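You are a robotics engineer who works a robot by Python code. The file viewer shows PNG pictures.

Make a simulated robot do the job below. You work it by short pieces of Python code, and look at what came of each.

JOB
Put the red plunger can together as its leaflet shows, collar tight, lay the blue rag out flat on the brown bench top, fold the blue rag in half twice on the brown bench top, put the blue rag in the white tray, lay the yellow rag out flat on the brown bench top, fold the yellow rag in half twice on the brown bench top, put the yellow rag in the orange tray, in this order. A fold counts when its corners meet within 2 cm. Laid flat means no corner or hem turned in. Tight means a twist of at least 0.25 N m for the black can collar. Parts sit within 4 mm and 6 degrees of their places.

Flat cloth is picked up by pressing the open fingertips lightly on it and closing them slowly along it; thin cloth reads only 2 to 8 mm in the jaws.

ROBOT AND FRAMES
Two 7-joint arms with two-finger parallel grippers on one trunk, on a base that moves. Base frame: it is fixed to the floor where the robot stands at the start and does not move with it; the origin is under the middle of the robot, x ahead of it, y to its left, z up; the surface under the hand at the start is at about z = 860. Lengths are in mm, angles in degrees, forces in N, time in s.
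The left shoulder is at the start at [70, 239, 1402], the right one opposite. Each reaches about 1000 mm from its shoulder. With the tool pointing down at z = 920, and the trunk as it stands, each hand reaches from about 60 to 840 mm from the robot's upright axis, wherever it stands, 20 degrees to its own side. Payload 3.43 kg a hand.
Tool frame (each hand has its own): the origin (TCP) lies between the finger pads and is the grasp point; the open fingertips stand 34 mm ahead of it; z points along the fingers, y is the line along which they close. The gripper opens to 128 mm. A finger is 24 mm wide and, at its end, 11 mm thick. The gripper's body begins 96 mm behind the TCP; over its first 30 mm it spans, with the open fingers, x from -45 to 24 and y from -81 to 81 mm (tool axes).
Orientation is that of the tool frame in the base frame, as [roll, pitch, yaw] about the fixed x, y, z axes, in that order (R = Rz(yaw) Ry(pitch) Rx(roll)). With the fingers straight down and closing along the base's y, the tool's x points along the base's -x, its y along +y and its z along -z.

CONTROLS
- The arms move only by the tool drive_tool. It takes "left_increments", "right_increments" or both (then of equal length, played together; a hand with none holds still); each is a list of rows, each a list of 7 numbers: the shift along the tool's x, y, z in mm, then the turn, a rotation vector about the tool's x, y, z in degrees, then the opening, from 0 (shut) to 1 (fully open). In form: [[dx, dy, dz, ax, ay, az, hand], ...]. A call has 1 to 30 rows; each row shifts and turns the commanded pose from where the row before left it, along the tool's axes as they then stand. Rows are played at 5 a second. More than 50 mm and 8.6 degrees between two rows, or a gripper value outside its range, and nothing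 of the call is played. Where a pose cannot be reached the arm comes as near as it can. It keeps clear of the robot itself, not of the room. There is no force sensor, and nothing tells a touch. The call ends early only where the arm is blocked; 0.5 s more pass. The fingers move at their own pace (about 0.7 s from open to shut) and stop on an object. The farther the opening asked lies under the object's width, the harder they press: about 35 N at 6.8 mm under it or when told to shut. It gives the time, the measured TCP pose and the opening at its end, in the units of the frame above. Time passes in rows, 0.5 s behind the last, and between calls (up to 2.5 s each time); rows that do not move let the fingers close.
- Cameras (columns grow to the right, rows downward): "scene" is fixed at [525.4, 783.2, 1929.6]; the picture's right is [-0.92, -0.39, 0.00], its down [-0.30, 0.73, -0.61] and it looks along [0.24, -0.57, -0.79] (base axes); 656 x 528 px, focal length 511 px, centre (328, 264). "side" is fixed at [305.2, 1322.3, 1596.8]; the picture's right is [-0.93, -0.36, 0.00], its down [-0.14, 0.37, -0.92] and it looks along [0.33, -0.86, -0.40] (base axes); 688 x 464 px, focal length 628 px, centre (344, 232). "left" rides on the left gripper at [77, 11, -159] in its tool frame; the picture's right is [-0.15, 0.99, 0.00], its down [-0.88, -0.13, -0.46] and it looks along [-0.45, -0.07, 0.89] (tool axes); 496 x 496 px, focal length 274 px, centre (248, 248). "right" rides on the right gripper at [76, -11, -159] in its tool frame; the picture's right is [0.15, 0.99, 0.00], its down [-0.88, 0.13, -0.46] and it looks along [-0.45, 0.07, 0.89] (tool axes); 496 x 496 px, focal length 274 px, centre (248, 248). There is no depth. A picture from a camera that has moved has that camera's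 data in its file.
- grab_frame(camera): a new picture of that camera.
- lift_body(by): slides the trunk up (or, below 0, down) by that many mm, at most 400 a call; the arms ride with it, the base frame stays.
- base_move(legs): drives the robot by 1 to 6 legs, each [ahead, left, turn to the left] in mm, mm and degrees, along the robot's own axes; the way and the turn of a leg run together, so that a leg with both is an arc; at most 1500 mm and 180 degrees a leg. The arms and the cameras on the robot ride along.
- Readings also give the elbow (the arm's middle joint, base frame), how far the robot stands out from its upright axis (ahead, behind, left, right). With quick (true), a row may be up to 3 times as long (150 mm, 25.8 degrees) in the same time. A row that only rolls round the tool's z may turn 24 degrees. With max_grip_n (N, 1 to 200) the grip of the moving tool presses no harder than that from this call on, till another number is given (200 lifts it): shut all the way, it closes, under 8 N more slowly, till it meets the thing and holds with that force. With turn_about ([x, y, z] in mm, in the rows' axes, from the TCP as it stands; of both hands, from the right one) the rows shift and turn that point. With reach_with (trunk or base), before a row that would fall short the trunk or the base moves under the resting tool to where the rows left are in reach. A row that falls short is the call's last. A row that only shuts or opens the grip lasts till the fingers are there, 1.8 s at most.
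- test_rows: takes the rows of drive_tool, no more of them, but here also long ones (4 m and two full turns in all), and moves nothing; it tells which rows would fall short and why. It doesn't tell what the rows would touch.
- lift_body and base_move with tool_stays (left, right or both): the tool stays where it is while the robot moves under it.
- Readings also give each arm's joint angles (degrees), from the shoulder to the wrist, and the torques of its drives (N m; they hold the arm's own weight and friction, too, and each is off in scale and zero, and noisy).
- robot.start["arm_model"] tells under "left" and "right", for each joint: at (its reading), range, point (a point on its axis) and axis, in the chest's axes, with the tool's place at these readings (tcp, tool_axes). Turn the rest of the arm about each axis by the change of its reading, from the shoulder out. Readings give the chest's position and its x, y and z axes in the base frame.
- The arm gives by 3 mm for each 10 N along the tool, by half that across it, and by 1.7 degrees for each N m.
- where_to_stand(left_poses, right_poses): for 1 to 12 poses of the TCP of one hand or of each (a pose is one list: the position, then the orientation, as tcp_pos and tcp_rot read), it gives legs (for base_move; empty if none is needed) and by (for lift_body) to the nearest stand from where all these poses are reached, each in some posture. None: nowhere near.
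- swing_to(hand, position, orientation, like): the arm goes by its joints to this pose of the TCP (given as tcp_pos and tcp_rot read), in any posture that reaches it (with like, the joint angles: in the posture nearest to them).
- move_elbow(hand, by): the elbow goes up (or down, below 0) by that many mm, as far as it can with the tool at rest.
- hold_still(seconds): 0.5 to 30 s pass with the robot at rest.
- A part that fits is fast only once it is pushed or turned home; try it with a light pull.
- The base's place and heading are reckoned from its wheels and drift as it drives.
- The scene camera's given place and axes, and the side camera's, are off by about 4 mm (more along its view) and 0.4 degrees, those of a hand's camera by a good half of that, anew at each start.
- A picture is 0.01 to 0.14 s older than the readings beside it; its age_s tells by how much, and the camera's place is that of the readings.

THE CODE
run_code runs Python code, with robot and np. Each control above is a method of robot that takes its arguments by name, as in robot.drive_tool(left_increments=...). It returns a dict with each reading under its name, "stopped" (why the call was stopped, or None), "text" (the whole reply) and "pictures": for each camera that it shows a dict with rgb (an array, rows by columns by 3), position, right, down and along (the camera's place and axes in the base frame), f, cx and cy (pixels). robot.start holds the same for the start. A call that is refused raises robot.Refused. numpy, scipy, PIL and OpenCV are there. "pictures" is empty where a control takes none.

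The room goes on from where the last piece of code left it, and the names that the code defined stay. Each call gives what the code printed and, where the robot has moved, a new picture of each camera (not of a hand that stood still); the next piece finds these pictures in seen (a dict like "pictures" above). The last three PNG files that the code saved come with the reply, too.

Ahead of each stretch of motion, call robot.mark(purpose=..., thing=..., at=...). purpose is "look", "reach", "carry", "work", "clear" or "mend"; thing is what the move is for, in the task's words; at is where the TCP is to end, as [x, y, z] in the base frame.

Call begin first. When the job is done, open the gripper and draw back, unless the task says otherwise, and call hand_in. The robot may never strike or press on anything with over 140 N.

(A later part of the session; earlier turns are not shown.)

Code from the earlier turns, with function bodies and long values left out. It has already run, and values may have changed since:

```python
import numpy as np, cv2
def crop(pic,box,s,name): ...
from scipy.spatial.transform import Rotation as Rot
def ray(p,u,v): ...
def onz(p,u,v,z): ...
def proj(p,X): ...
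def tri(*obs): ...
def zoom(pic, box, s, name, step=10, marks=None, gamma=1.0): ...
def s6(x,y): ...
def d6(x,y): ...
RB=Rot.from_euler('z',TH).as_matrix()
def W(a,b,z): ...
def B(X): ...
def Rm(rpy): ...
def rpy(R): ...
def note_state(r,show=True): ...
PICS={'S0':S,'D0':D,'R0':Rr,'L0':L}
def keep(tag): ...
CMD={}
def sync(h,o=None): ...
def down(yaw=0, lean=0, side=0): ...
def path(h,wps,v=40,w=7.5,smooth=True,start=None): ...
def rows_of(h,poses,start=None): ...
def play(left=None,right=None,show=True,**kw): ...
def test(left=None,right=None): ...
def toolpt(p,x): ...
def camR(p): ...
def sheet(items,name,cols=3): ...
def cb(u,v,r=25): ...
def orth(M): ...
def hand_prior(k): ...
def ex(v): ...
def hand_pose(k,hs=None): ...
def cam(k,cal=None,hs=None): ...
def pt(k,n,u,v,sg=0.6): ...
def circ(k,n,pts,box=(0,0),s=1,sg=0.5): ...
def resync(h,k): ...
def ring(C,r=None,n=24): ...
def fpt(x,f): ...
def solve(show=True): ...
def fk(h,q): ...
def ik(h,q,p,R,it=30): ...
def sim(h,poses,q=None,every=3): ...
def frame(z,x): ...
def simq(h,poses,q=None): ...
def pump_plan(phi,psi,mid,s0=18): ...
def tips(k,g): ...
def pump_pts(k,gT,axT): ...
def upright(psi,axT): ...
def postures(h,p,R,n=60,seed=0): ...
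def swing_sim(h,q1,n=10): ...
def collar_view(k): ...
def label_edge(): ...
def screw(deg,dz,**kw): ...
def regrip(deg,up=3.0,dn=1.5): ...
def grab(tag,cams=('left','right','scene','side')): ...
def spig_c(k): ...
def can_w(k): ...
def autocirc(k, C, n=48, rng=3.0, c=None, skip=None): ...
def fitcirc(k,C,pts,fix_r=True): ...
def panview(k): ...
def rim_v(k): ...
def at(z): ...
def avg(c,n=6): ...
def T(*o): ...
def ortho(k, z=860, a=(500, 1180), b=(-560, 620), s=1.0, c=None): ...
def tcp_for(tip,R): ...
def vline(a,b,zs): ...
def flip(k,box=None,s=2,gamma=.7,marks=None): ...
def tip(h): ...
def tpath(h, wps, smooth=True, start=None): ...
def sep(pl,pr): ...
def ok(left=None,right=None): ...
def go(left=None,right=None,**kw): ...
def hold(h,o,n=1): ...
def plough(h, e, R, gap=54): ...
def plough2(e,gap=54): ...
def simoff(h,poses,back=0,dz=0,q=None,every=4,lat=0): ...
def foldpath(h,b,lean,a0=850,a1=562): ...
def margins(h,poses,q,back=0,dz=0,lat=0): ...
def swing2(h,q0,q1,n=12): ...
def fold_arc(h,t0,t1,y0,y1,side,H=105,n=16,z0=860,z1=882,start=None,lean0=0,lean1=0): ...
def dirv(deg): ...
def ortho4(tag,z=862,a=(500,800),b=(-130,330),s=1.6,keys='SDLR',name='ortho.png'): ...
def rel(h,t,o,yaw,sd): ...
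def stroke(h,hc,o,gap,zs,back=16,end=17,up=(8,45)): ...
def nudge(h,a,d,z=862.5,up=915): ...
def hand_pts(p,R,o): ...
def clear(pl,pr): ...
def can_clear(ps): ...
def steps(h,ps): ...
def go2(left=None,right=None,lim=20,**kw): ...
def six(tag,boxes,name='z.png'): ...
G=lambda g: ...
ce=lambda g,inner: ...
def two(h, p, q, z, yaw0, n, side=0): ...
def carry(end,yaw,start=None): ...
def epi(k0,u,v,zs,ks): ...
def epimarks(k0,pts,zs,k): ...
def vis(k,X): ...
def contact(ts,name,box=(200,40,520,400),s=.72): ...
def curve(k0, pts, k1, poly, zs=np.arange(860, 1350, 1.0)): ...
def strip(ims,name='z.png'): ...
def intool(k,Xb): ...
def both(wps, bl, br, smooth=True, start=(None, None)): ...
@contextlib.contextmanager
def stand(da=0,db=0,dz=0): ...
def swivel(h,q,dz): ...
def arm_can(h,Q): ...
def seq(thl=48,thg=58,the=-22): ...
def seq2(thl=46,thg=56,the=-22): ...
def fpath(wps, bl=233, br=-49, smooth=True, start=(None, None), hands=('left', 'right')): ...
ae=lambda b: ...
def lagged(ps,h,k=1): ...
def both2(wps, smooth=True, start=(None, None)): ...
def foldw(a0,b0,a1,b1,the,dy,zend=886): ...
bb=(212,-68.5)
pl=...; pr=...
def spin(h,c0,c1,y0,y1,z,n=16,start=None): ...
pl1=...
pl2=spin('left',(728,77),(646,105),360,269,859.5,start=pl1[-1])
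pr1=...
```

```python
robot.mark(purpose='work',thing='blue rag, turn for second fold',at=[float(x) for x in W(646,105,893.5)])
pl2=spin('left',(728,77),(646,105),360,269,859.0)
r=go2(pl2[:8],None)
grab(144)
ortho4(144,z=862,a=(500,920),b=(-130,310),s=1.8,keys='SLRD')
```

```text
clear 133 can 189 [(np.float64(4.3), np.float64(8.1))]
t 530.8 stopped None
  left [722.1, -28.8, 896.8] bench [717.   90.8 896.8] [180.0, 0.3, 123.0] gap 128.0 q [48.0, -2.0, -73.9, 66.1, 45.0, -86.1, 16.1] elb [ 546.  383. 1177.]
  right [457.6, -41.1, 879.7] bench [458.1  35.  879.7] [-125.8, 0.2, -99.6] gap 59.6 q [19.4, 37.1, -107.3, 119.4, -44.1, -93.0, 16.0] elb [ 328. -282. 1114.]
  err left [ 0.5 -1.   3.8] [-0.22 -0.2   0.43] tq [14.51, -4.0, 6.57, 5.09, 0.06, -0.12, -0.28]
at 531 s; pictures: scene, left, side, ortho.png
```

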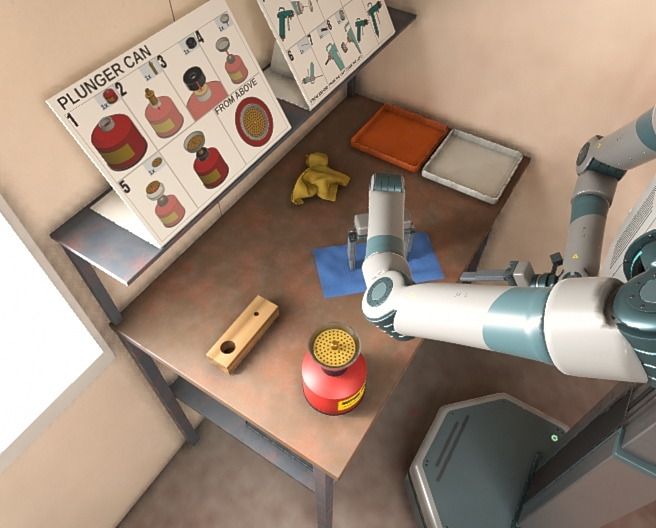

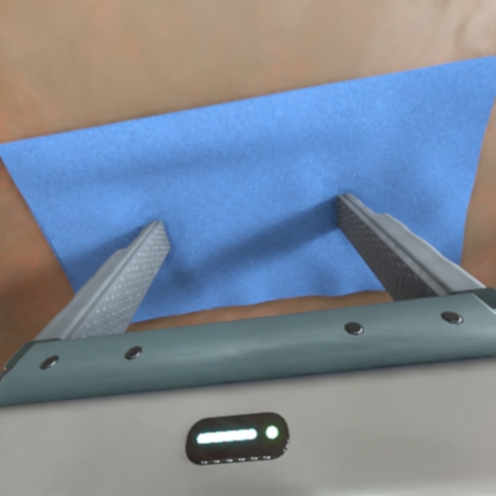

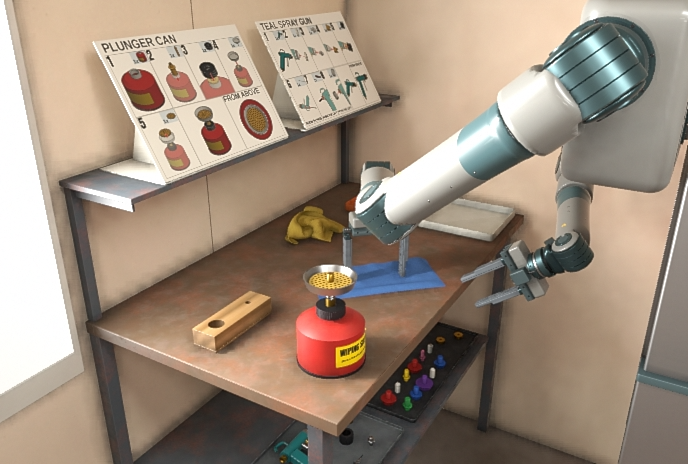

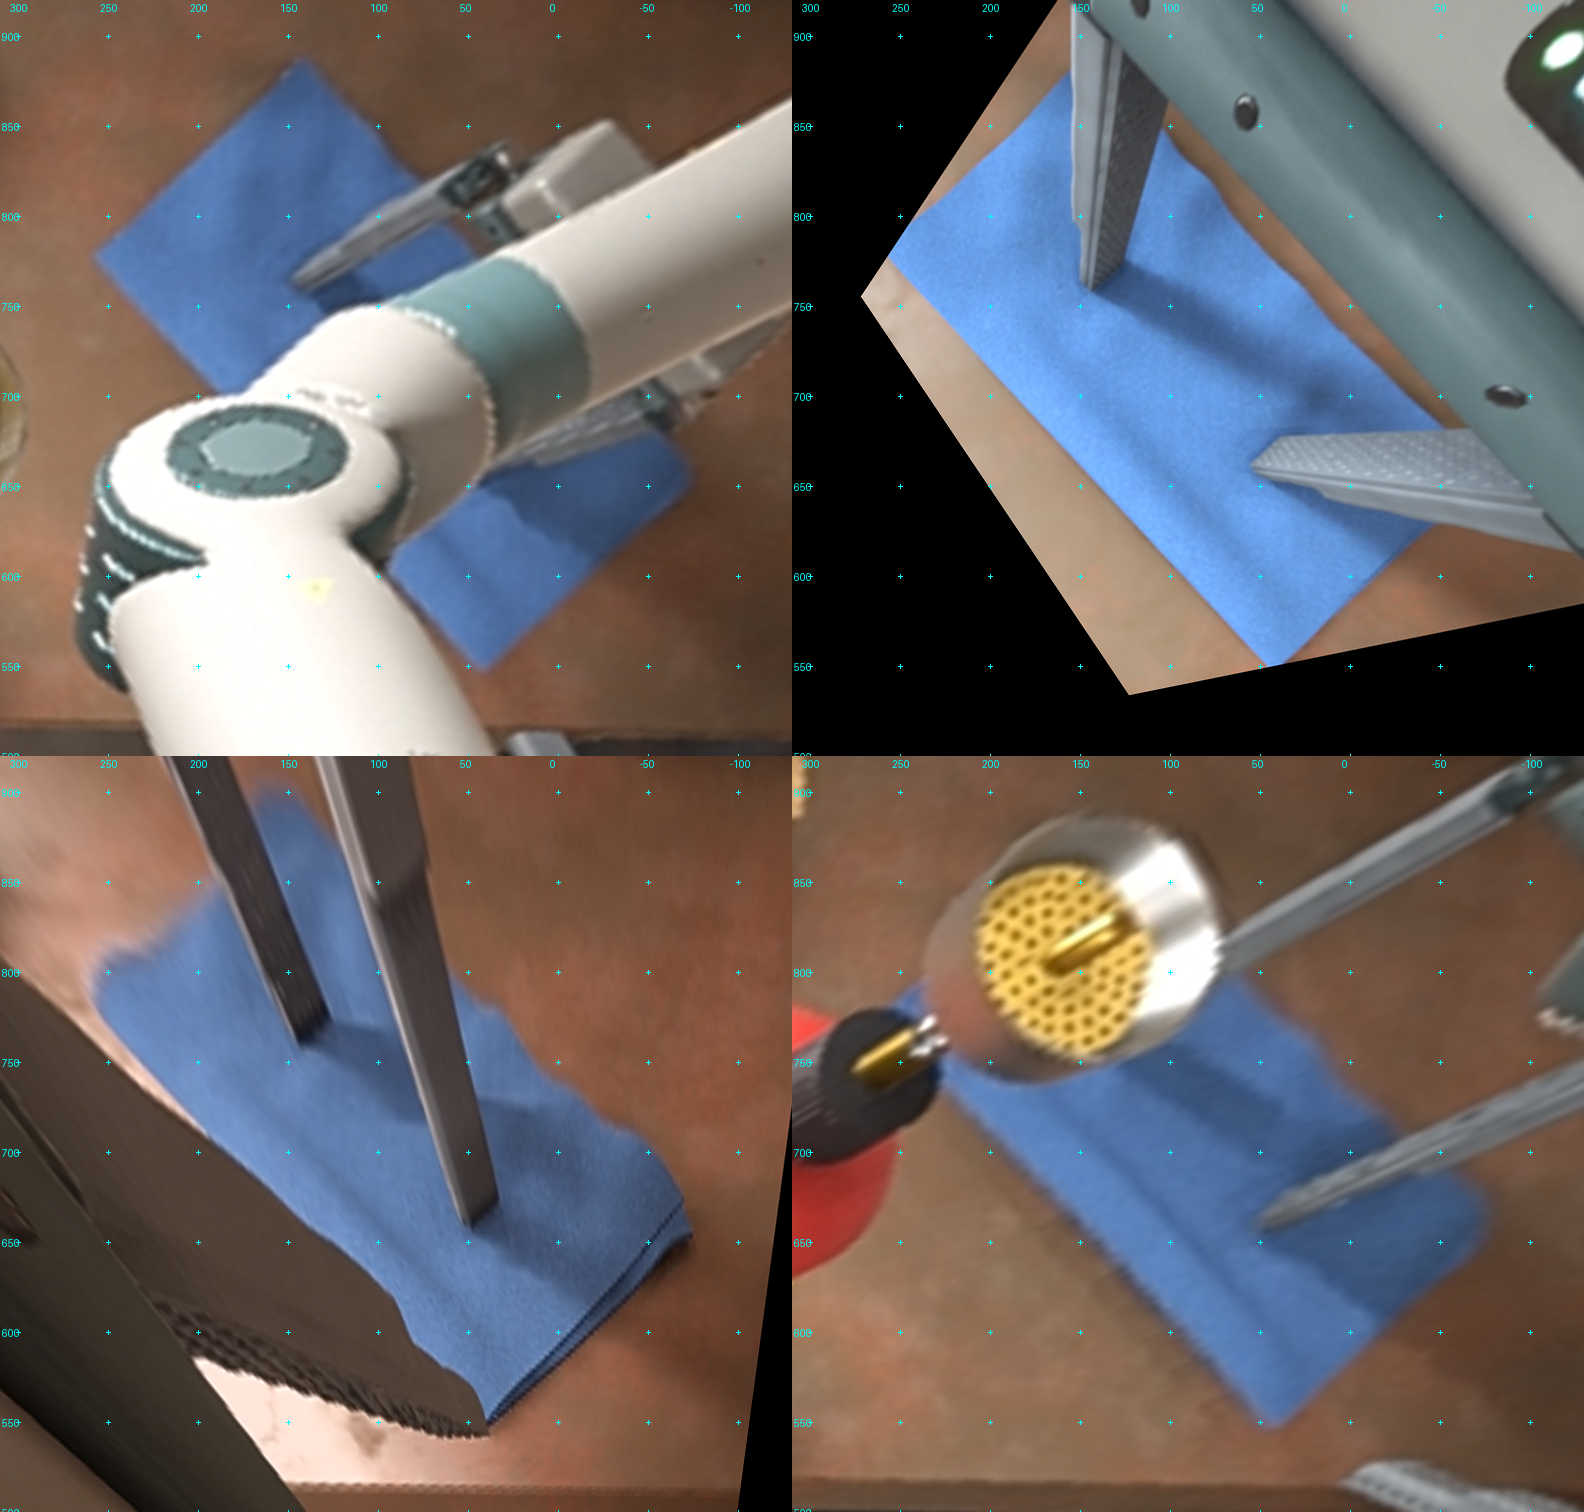

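```python
r=go2(pl2[8:],None)
grab(145)
ortho4(145,z=862,a=(460,840),b=(-30,240),s=2.2,keys='SLRD')
six(145,[('R',(130,110,370,330)),('L',(0,40,496,330)),('S',(400,250,490,340))])
```

```text
clear 68 can 170 [(np.float64(12.0), np.float64(8.0))]
t 533.1 stopped None
  left [656.7, -4.8, 896.8] bench [648.5 103.7 896.8] [179.9, 0.3, 79.5] gap 127.9 q [48.9, 4.2, -84.3, 81.9, 49.0, -85.9, -13.7] elb [ 547.  428. 1178.]
  right [457.7, -41.3, 879.6] bench [458.2  34.8 879.6] [-125.8, 0.2, -99.6] gap 59.6 q [19.4, 37.1, -107.3, 119.3, -44.1, -92.9, 16.0] elb [ 328. -282. 1114.]
  err left [ 2.5 -1.3  3.8] [-0.3  -0.09  0.  ] tq [12.46, -2.79, 7.91, 5.42, 0.18, -0.26, -0.05]
at 533 s; pictures: scene, left, side, ortho.png, z.png
```

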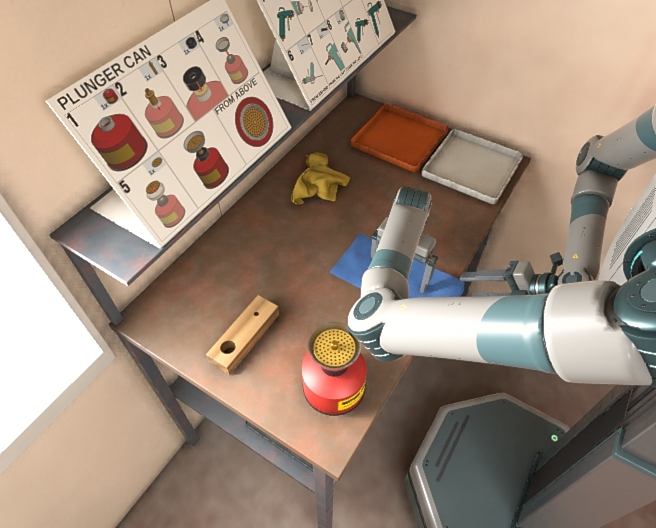

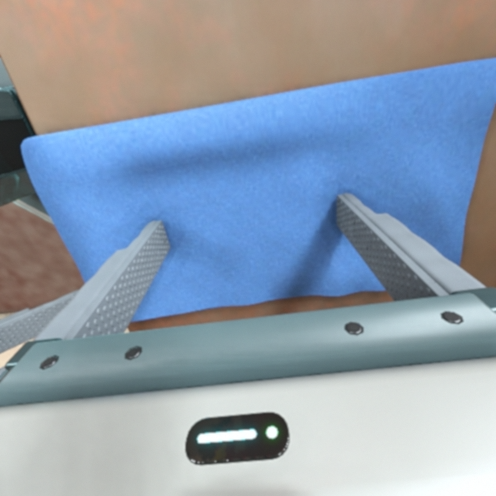

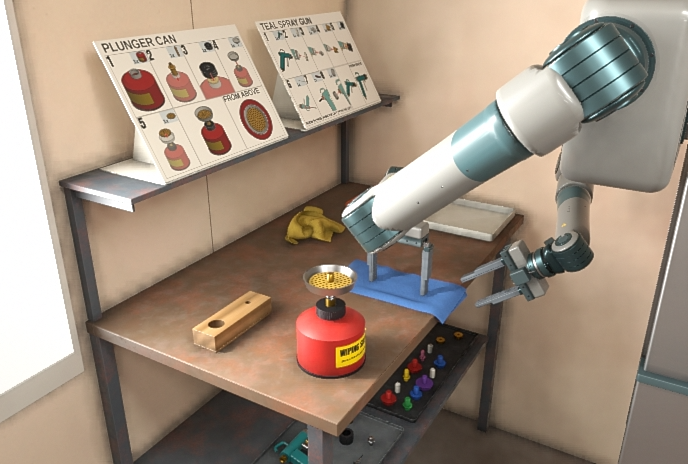

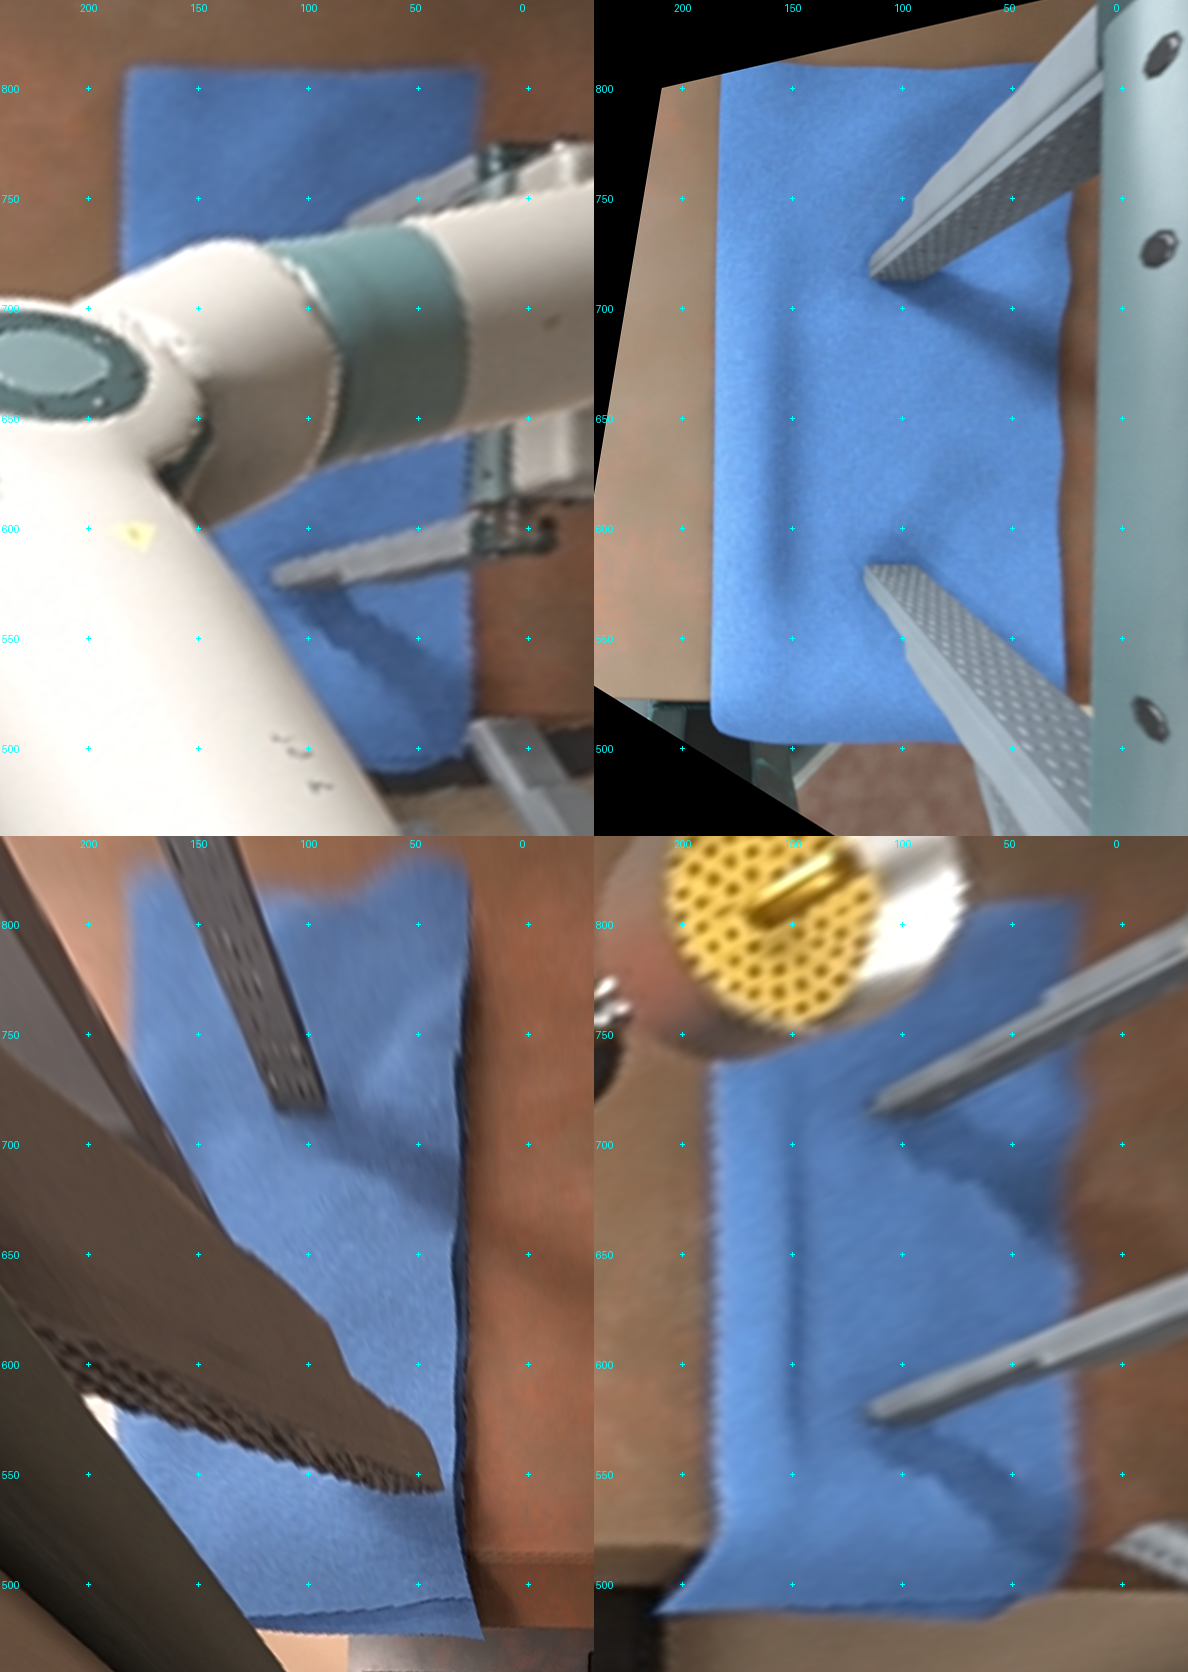

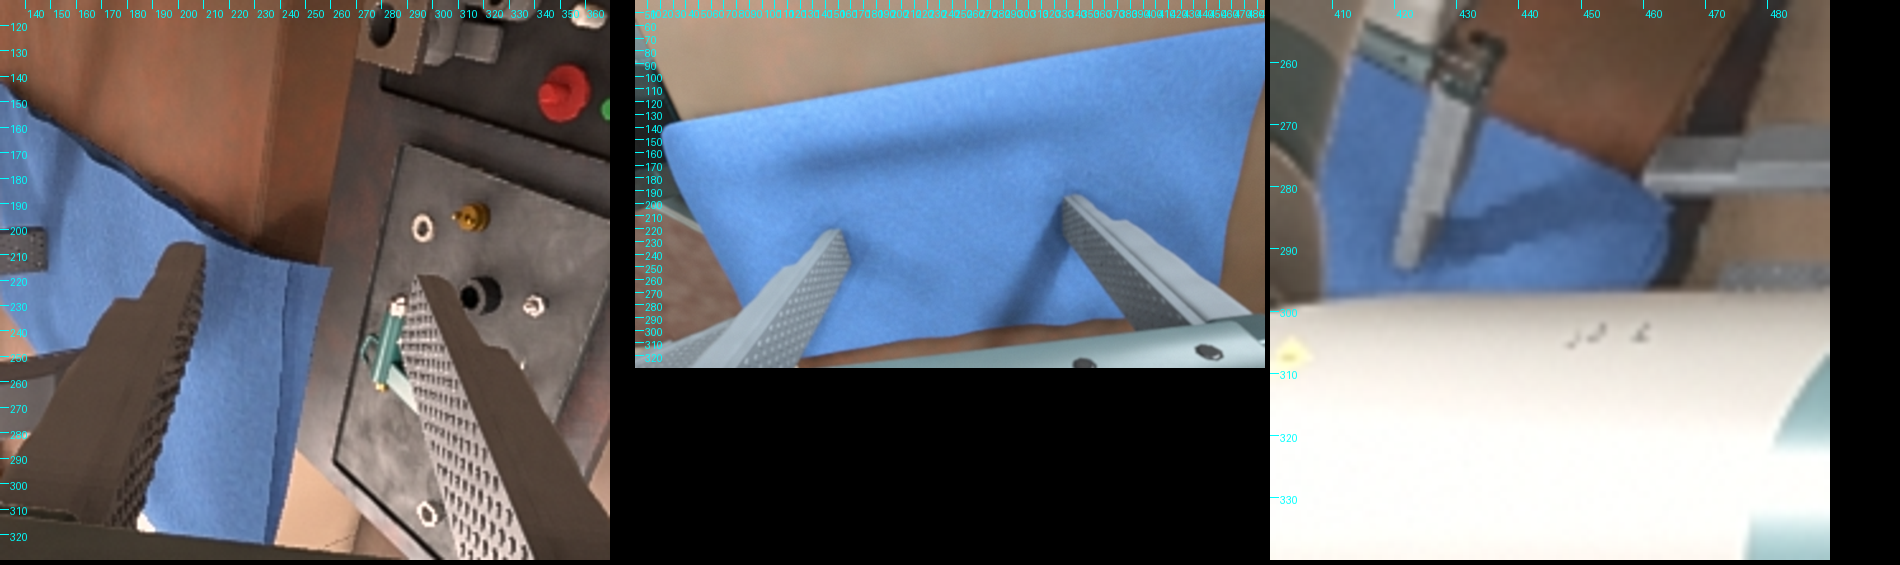

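```python
def onb(k,u,v,b):
    o,d=ray(cam(k),u,v);o=B(o);d=np.array(d)@RB
    return (o+d*(b-o[1])/d[1]).round(1)
for b in(22,26,30): print(b,onb('R145',259.5,215,b),onb('R145',243,213,b),onb('R145',228,208,b))
zoom(PICS['D145'],(410,275,480,335),14,'z.png')
for b in(184,188):print(onb('D145',441.5,324,b))
```

```text
22 [479.7  22.  858.9] [486.2  22.  868.9] [497.8  22.  874.3]
26 [488.1  26.  851.5] [495.   26.  862.1] [507.3  26.  867.8]
30 [496.5  30.  844.1] [503.8  30.  855.3] [516.7  30.  861.3]
[499.5 184.  843.4]
[498.1 188.  846. ]
at 533 s; pictures: z.png
```

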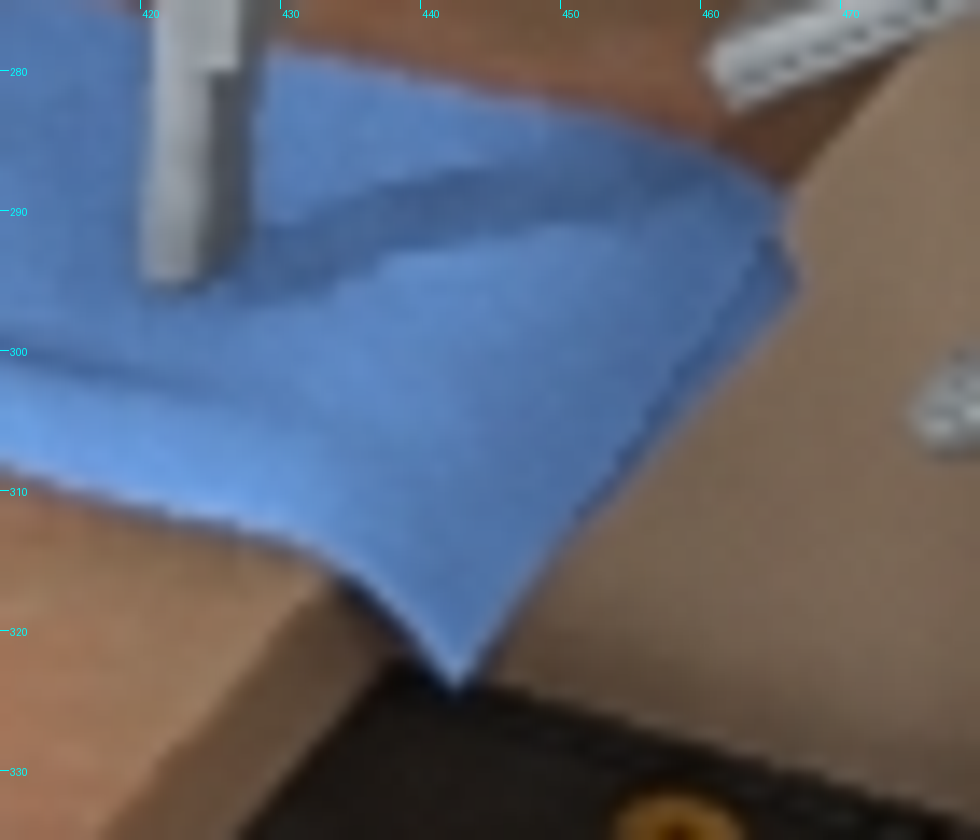

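```python
pl0=tpath('left',[dict(t=(644,106,885),n=2),dict(t=(560,150,918),R=down(270,0,-28),o=G(90),n=5)],smooth=False)
SC2=[('l',(480,476),(880),74,52,5),('l',(480,476),822,74,54,3),('l',(515,512),815,74,54,3),('l',(515,511),830,60,54,2),('l',(512,509),846,44,54,2),('l',(515,512),863,30,54,2),('l',(514,511),872,30,54,2)]
pl,_=fpath(SC2,172,40,start=(pl0[-1],None),smooth=False)
_,pr=fpath([('l',476,822,74,54,3)]+SC2[2:],172,40,smooth=False)
def smooth_(h,ps,start=None):
    e=[tuple(start or CMD[h])]+list(ps)+[ps[-1]];o=[]
    for a,b in zip(e[:-1],e[1:]):
        rv=Rot.from_matrix(a[1].T@b[1]).as_rotvec();o.append(((a[0]+b[0])/2,a[1]@Rot.from_rotvec(rv/2).as_matrix(),b[2]))
    return o
pl=pl0+pl;pr=[tuple(CMD['right'])]*(len(pl)-len(pr))+pr
pl=lagged(smooth_('left',pl),'left');pr=lagged(smooth_('right',pr),'right')
print(len(pl),ok(pl,pr),steps('left',pl),steps('right',pr),clear(pl,pr),min(can_clear(pl)))
for h,p in(('left',pl),('right',pr)):
    Q,e,m=simq(h,p);print('  ',h,round(e,1),m,arm_can(h,Q),Q[-1].round(),B(fk(h,Q[-1])[2][5]).round(),B(fk(h,Q[-1])[2][3]).round())
```

```text
28 True (np.float64(22.8), np.float64(5.6)) (np.float64(12.2), np.float64(0.0)) [68, 68, 65, 66, 63, 38, 23, 27, 31, 33, 29, 33, 32, 25, 21, 19, 19, 19, 19, 19, 19, 19, 19, 19, 19, 19, 19, 19] 156
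   left 0.2 [101.  27.  22.  25. 114.   1. 141.] 63 [  38.    8. -122.  111.  -19. -112.   27.] [ 304.  172. 1043.] [ 475.  456. 1112.]
   right 0.2 [ 85.  59.  40.  21. 120.  22. 156.] 406 [  23.   37. -105.  123.  -39.  -93.   12.] [ 301.   40. 1043.] [ 352. -285. 1121.]
at 533 s; pictures: scene, side
```

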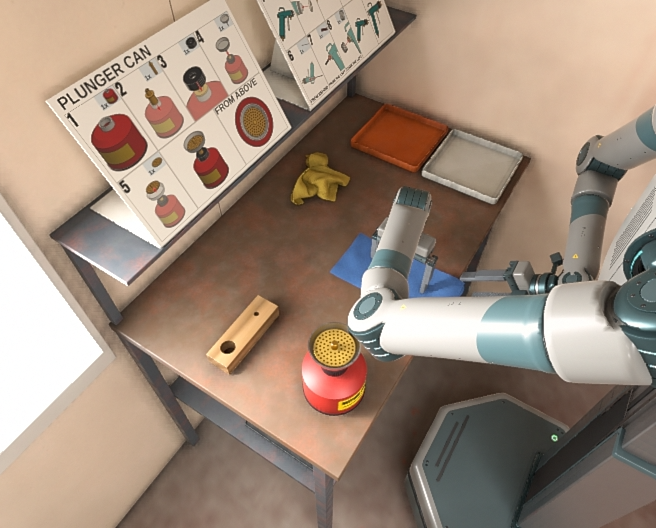

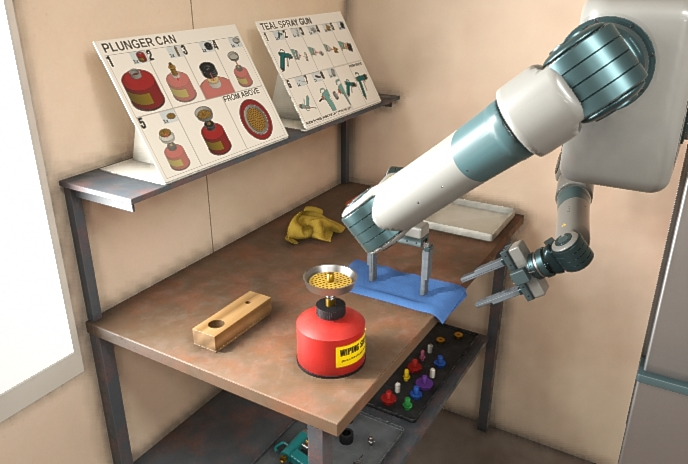

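```python
LEAN=[6]
def both(wps,bl,br,smooth=True,start=(None,None)):
    return both2([(w[0],(bl,br),w[1],w[2],0,*w[3:]) for w in wps],smooth=smooth,start=start)
def both2(wps,smooth=True,start=(None,None)):
    # waypoints ((al,ar),(bl,br),z,theta,dyaw,n[,opening]); LEAN keeps the wrists apart
    L=[];R=[]
    for w in wps:
        a,b,z,th,dy,n=w[:6];e=dict(o=w[6]) if len(w)>6 and w[6] is not None else {}
        al,ar=a if isinstance(a,tuple) else (a,a);zl,zr=z if isinstance(z,tuple) else (z,z)
        L.append(dict(t=(al,b[0],zl),R=down(270+dy,LEAN[0],-th),n=n,**e));R.append(dict(t=(ar,b[1],zr),R=down(90+dy,LEAN[0],th),n=n,**e))
    return tpath('left',L,smooth=smooth,start=start[0]),tpath('right',R,smooth=smooth,start=start[1])
pl0=tpath('left',[dict(t=(644,106,885),n=2),dict(t=(560,158,918),R=down(270,6,-28),o=G(90),n=5)],smooth=False)
pl,_=fpath(SC2,172,40,start=(pl0[-1],None),smooth=False)
_,pr=fpath([('l',476,822,74,54,5)]+SC2[2:],172,40,smooth=False)
pl=pl0+pl
k=len(pl)-len(pr);pr=pr[:5]+[pr[4]]*k+pr[5:]
pl=lagged(smooth_('left',pl),'left');pr=lagged(smooth_('right',pr),'right')
print(len(pl),steps('left',pl),steps('right',pr),clear(pl,pr),min(can_clear(pl)))
for h,p in(('left',pl),('right',pr)):
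    Q,e,m=simq(h,p);print('  ',h,round(e,1),m,arm_can(h,Q),Q[-1].round(),B(fk(h,Q[-1])[2][5]).round(),B(fk(h,Q[-1])[2][3]).round())
    assert arm_can(h,Q)>40
robot.mark(purpose='reach',thing='blue rag, near end for second fold',at=[float(x) for x in W(494,106,904)])
r=go2(pl,pr)
grab(146)
six(146,[('L',(170,150,330,330)),('R',(170,150,330,330)),('S',(420,260,490,330)),('D',(400,260,480,340))])
ortho4(146,z=862,a=(460,840),b=(-30,240),s=2.2,keys='SL')
```

```text
28 (np.float64(23.8), np.float64(5.7)) (np.float64(12.2), np.float64(1.2)) [67, 64, 61, 64, 58, 43, 45, 51, 51, 52, 47, 47, 49, 47, 45, 43, 43, 43, 43, 43, 43, 43, 43, 43, 43, 43, 43, 43] 139
   left 0.3 [ 98.  27.  27.  22. 114.   6. 142.] 71 [  35.   12. -118.  112.  -25. -106.   26.] [ 304.  189. 1042.] [ 452.  487. 1100.]
   right 0.2 [ 85.  60.  40.  21. 120.  23. 150.] 419 [  23.   39. -105.  123.  -41.  -88.   18.] [ 301.   23. 1042.] [ 348. -300. 1130.]
clear 43 can 139 [(np.float64(23.8), np.float64(5.7)), (np.float64(12.2), np.float64(1.2))]
t 539.8 stopped None
  left [516.9, 89.8, 904.5] bench [495.  173.9 904.5] [126.0, 6.3, 80.6] gap 30.1 q [27.4, 14.8, -109.1, 112.2, -32.0, -101.9, 17.5] elb [ 404.  511. 1073.]
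  right [493.9, -44.7, 903.9] bench [494.5  37.4 903.9] [-125.9, 6.4, -99.7] gap 29.7 q [22.6, 40.0, -104.6, 123.3, -41.2, -87.7, 18.5] elb [ 342. -298. 1129.]
  err left [-0.3 -0.2  0.5] [-0.3 -0.   0.1] tq [7.3, -2.02, 6.33, 8.27, -0.6, -0.24, -0.09]
  err right [ 2.2 -0.5 -0.1] [ 0.4  -0.1  -0.21] tq [7.62, 8.9, 1.41, 7.64, -0.82, 0.04, -0.06]
at 540 s; pictures: scene, right, left, side, z.png, ortho.png
```

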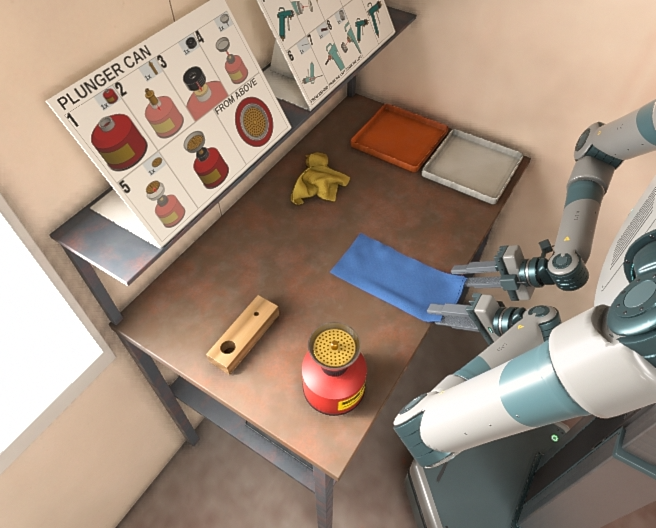

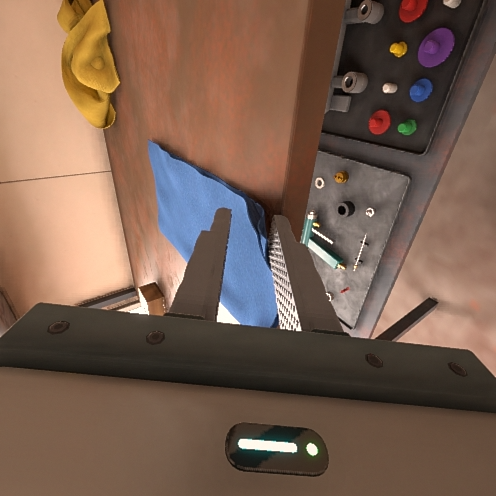

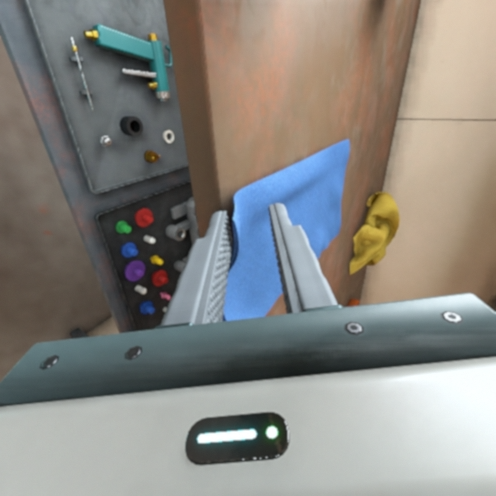

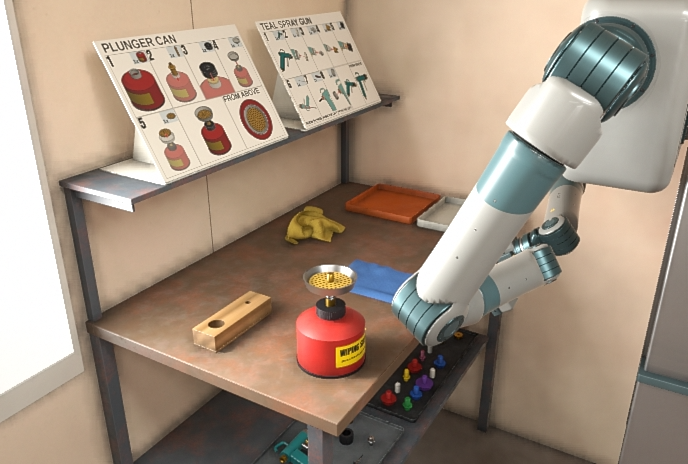

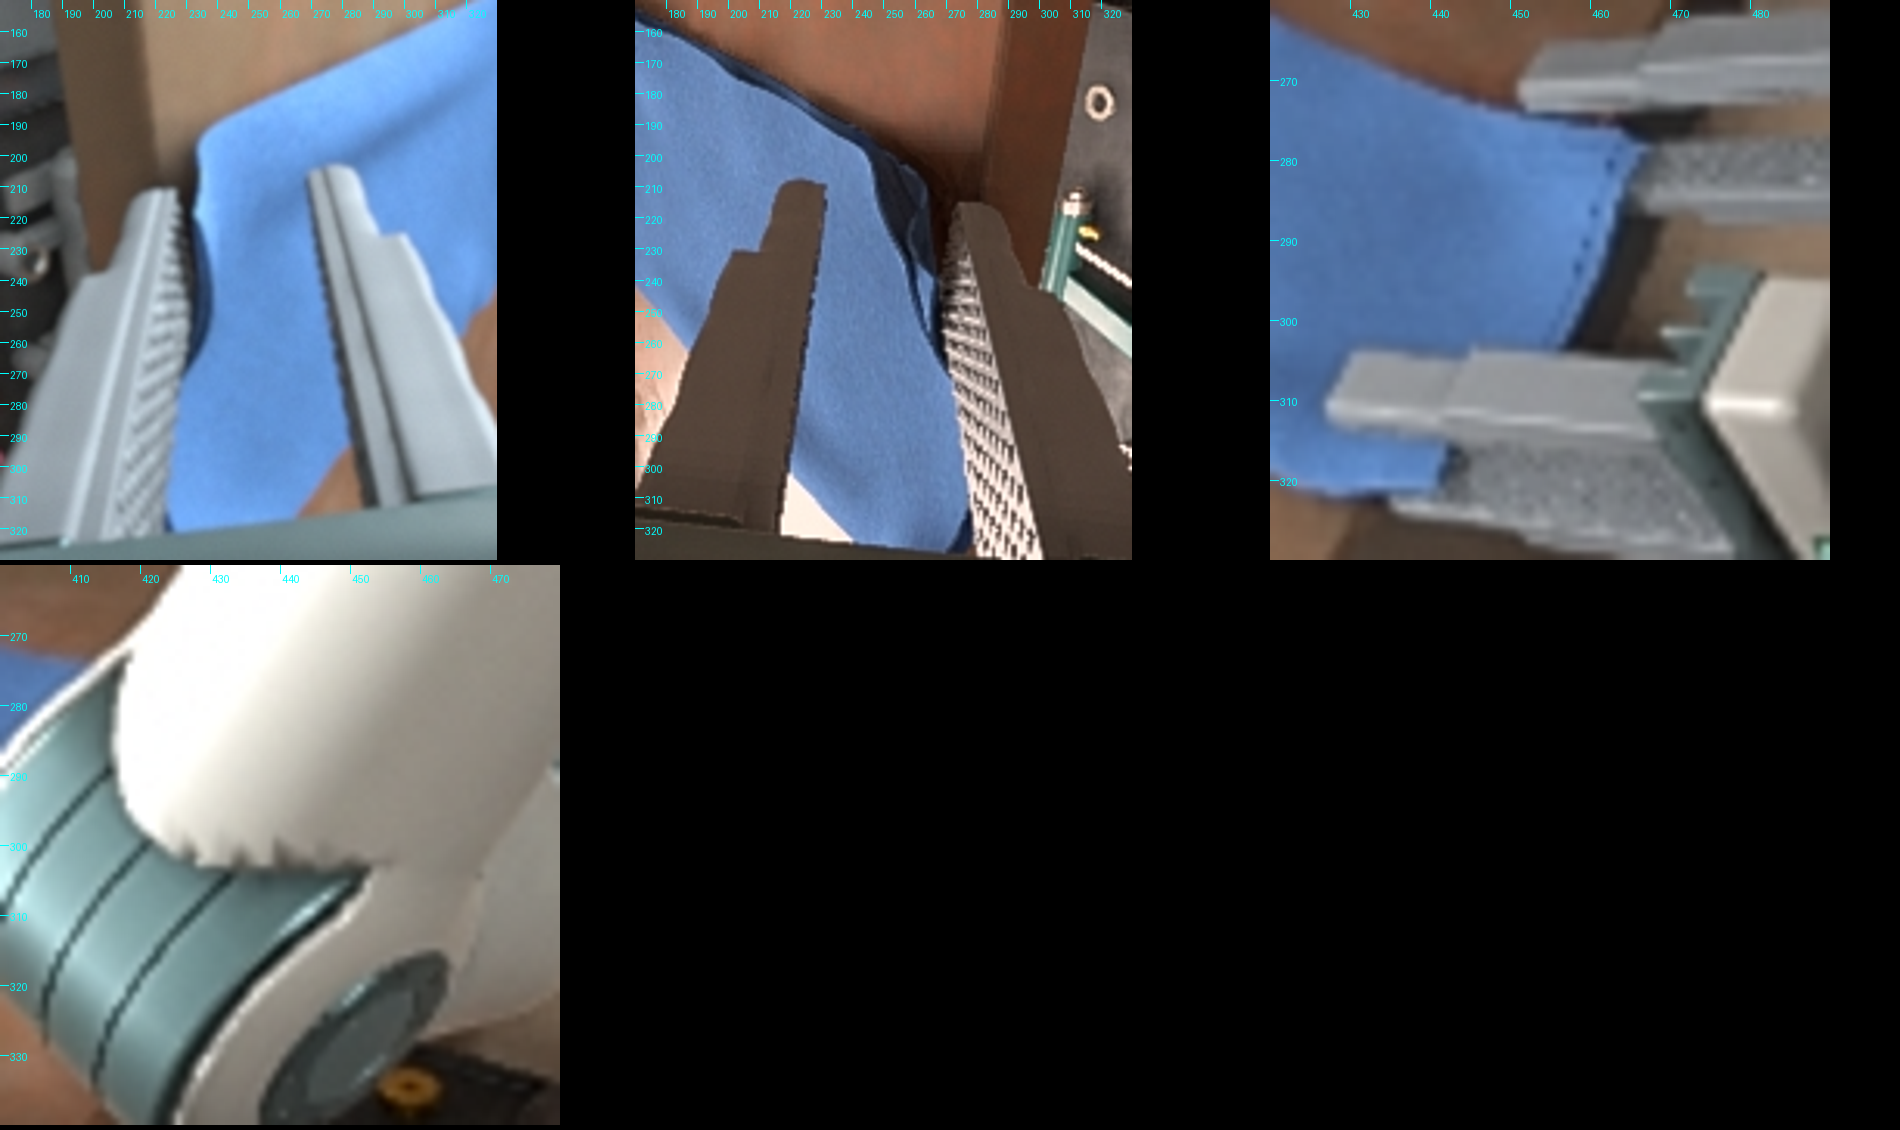

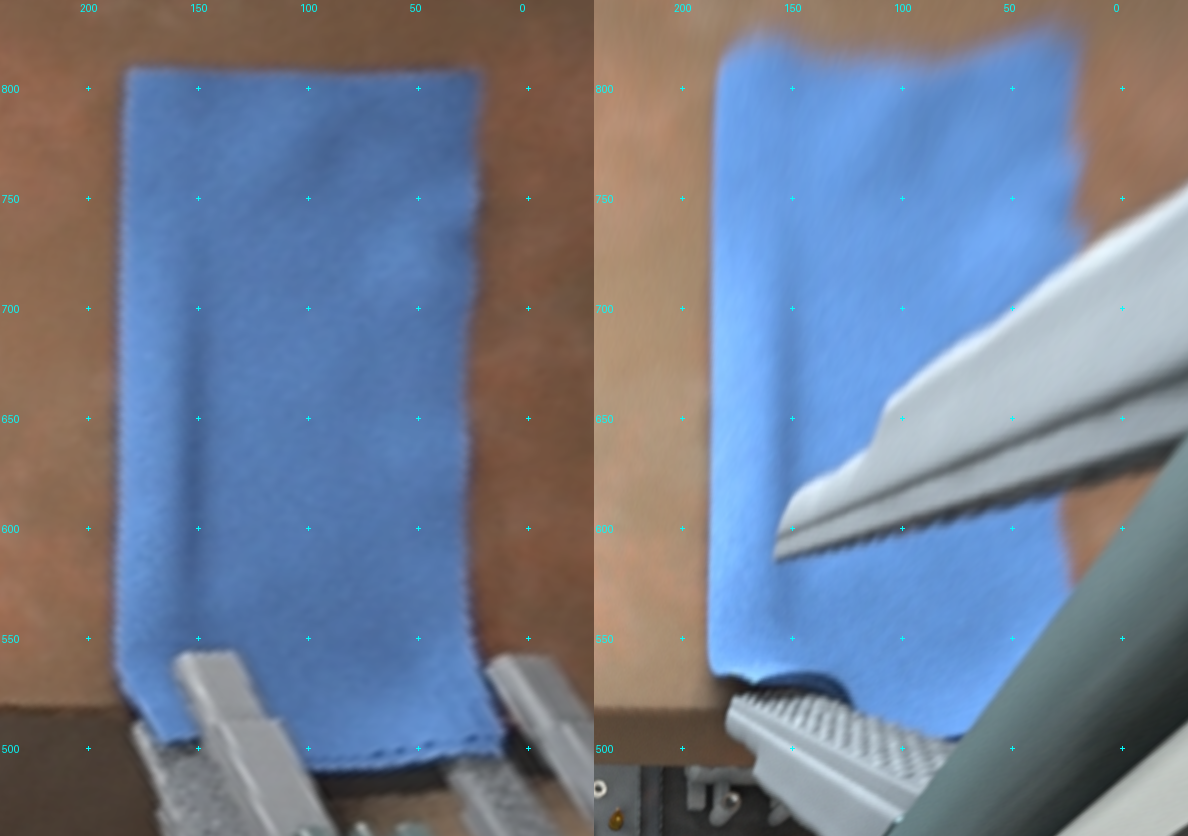

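```python
pl,pr=fpath([('l',(516,513),872,14,54,2),('l',(517,514),872,0,54,2)],172,40)
r=go2(lagged(pl,'left'),lagged(pr,'right'))
grab(147)
six(147,[('L',(190,170,310,300)),('R',(190,170,310,300)),('S',(420,260,490,330))])
ortho4(147,z=862,a=(460,840),b=(-30,240),s=2.2,keys='SR')
```

```text
clear 43 can 206 [(np.float64(3.5), np.float64(0.0)), (np.float64(3.5), np.float64(0.0))]
t 541.1 stopped None
  left [514.1, 90.9, 892.0] bench [492.  174.5 892. ] [125.9, 6.0, 80.7] gap 2.7 q [26.4, 14.6, -109.5, 110.1, -32.9, -101.1, 18.5] elb [ 401.  507. 1073.]
  right [488.3, -44.0, 892.1] bench [488.9  37.2 892.1] [-125.9, 6.6, -99.8] gap 2.6 q [22.5, 39.5, -105.8, 121.4, -42.0, -87.4, 20.3] elb [ 347. -297. 1129.]
  err left [ 2.1  0.4 -0.5] [ 0.   -0.1   0.21] tq [6.43, -2.15, 6.11, 8.35, -0.61, -0.28, -0.17]
  err right [ 1.9 -0.7 -0.4] [ 0.6  -0.1  -0.31] tq [7.55, 10.49, 2.32, 7.5, -0.88, 0.07, -0.04]
at 541 s; pictures: scene, right, left, side, z.png, ortho.png
```

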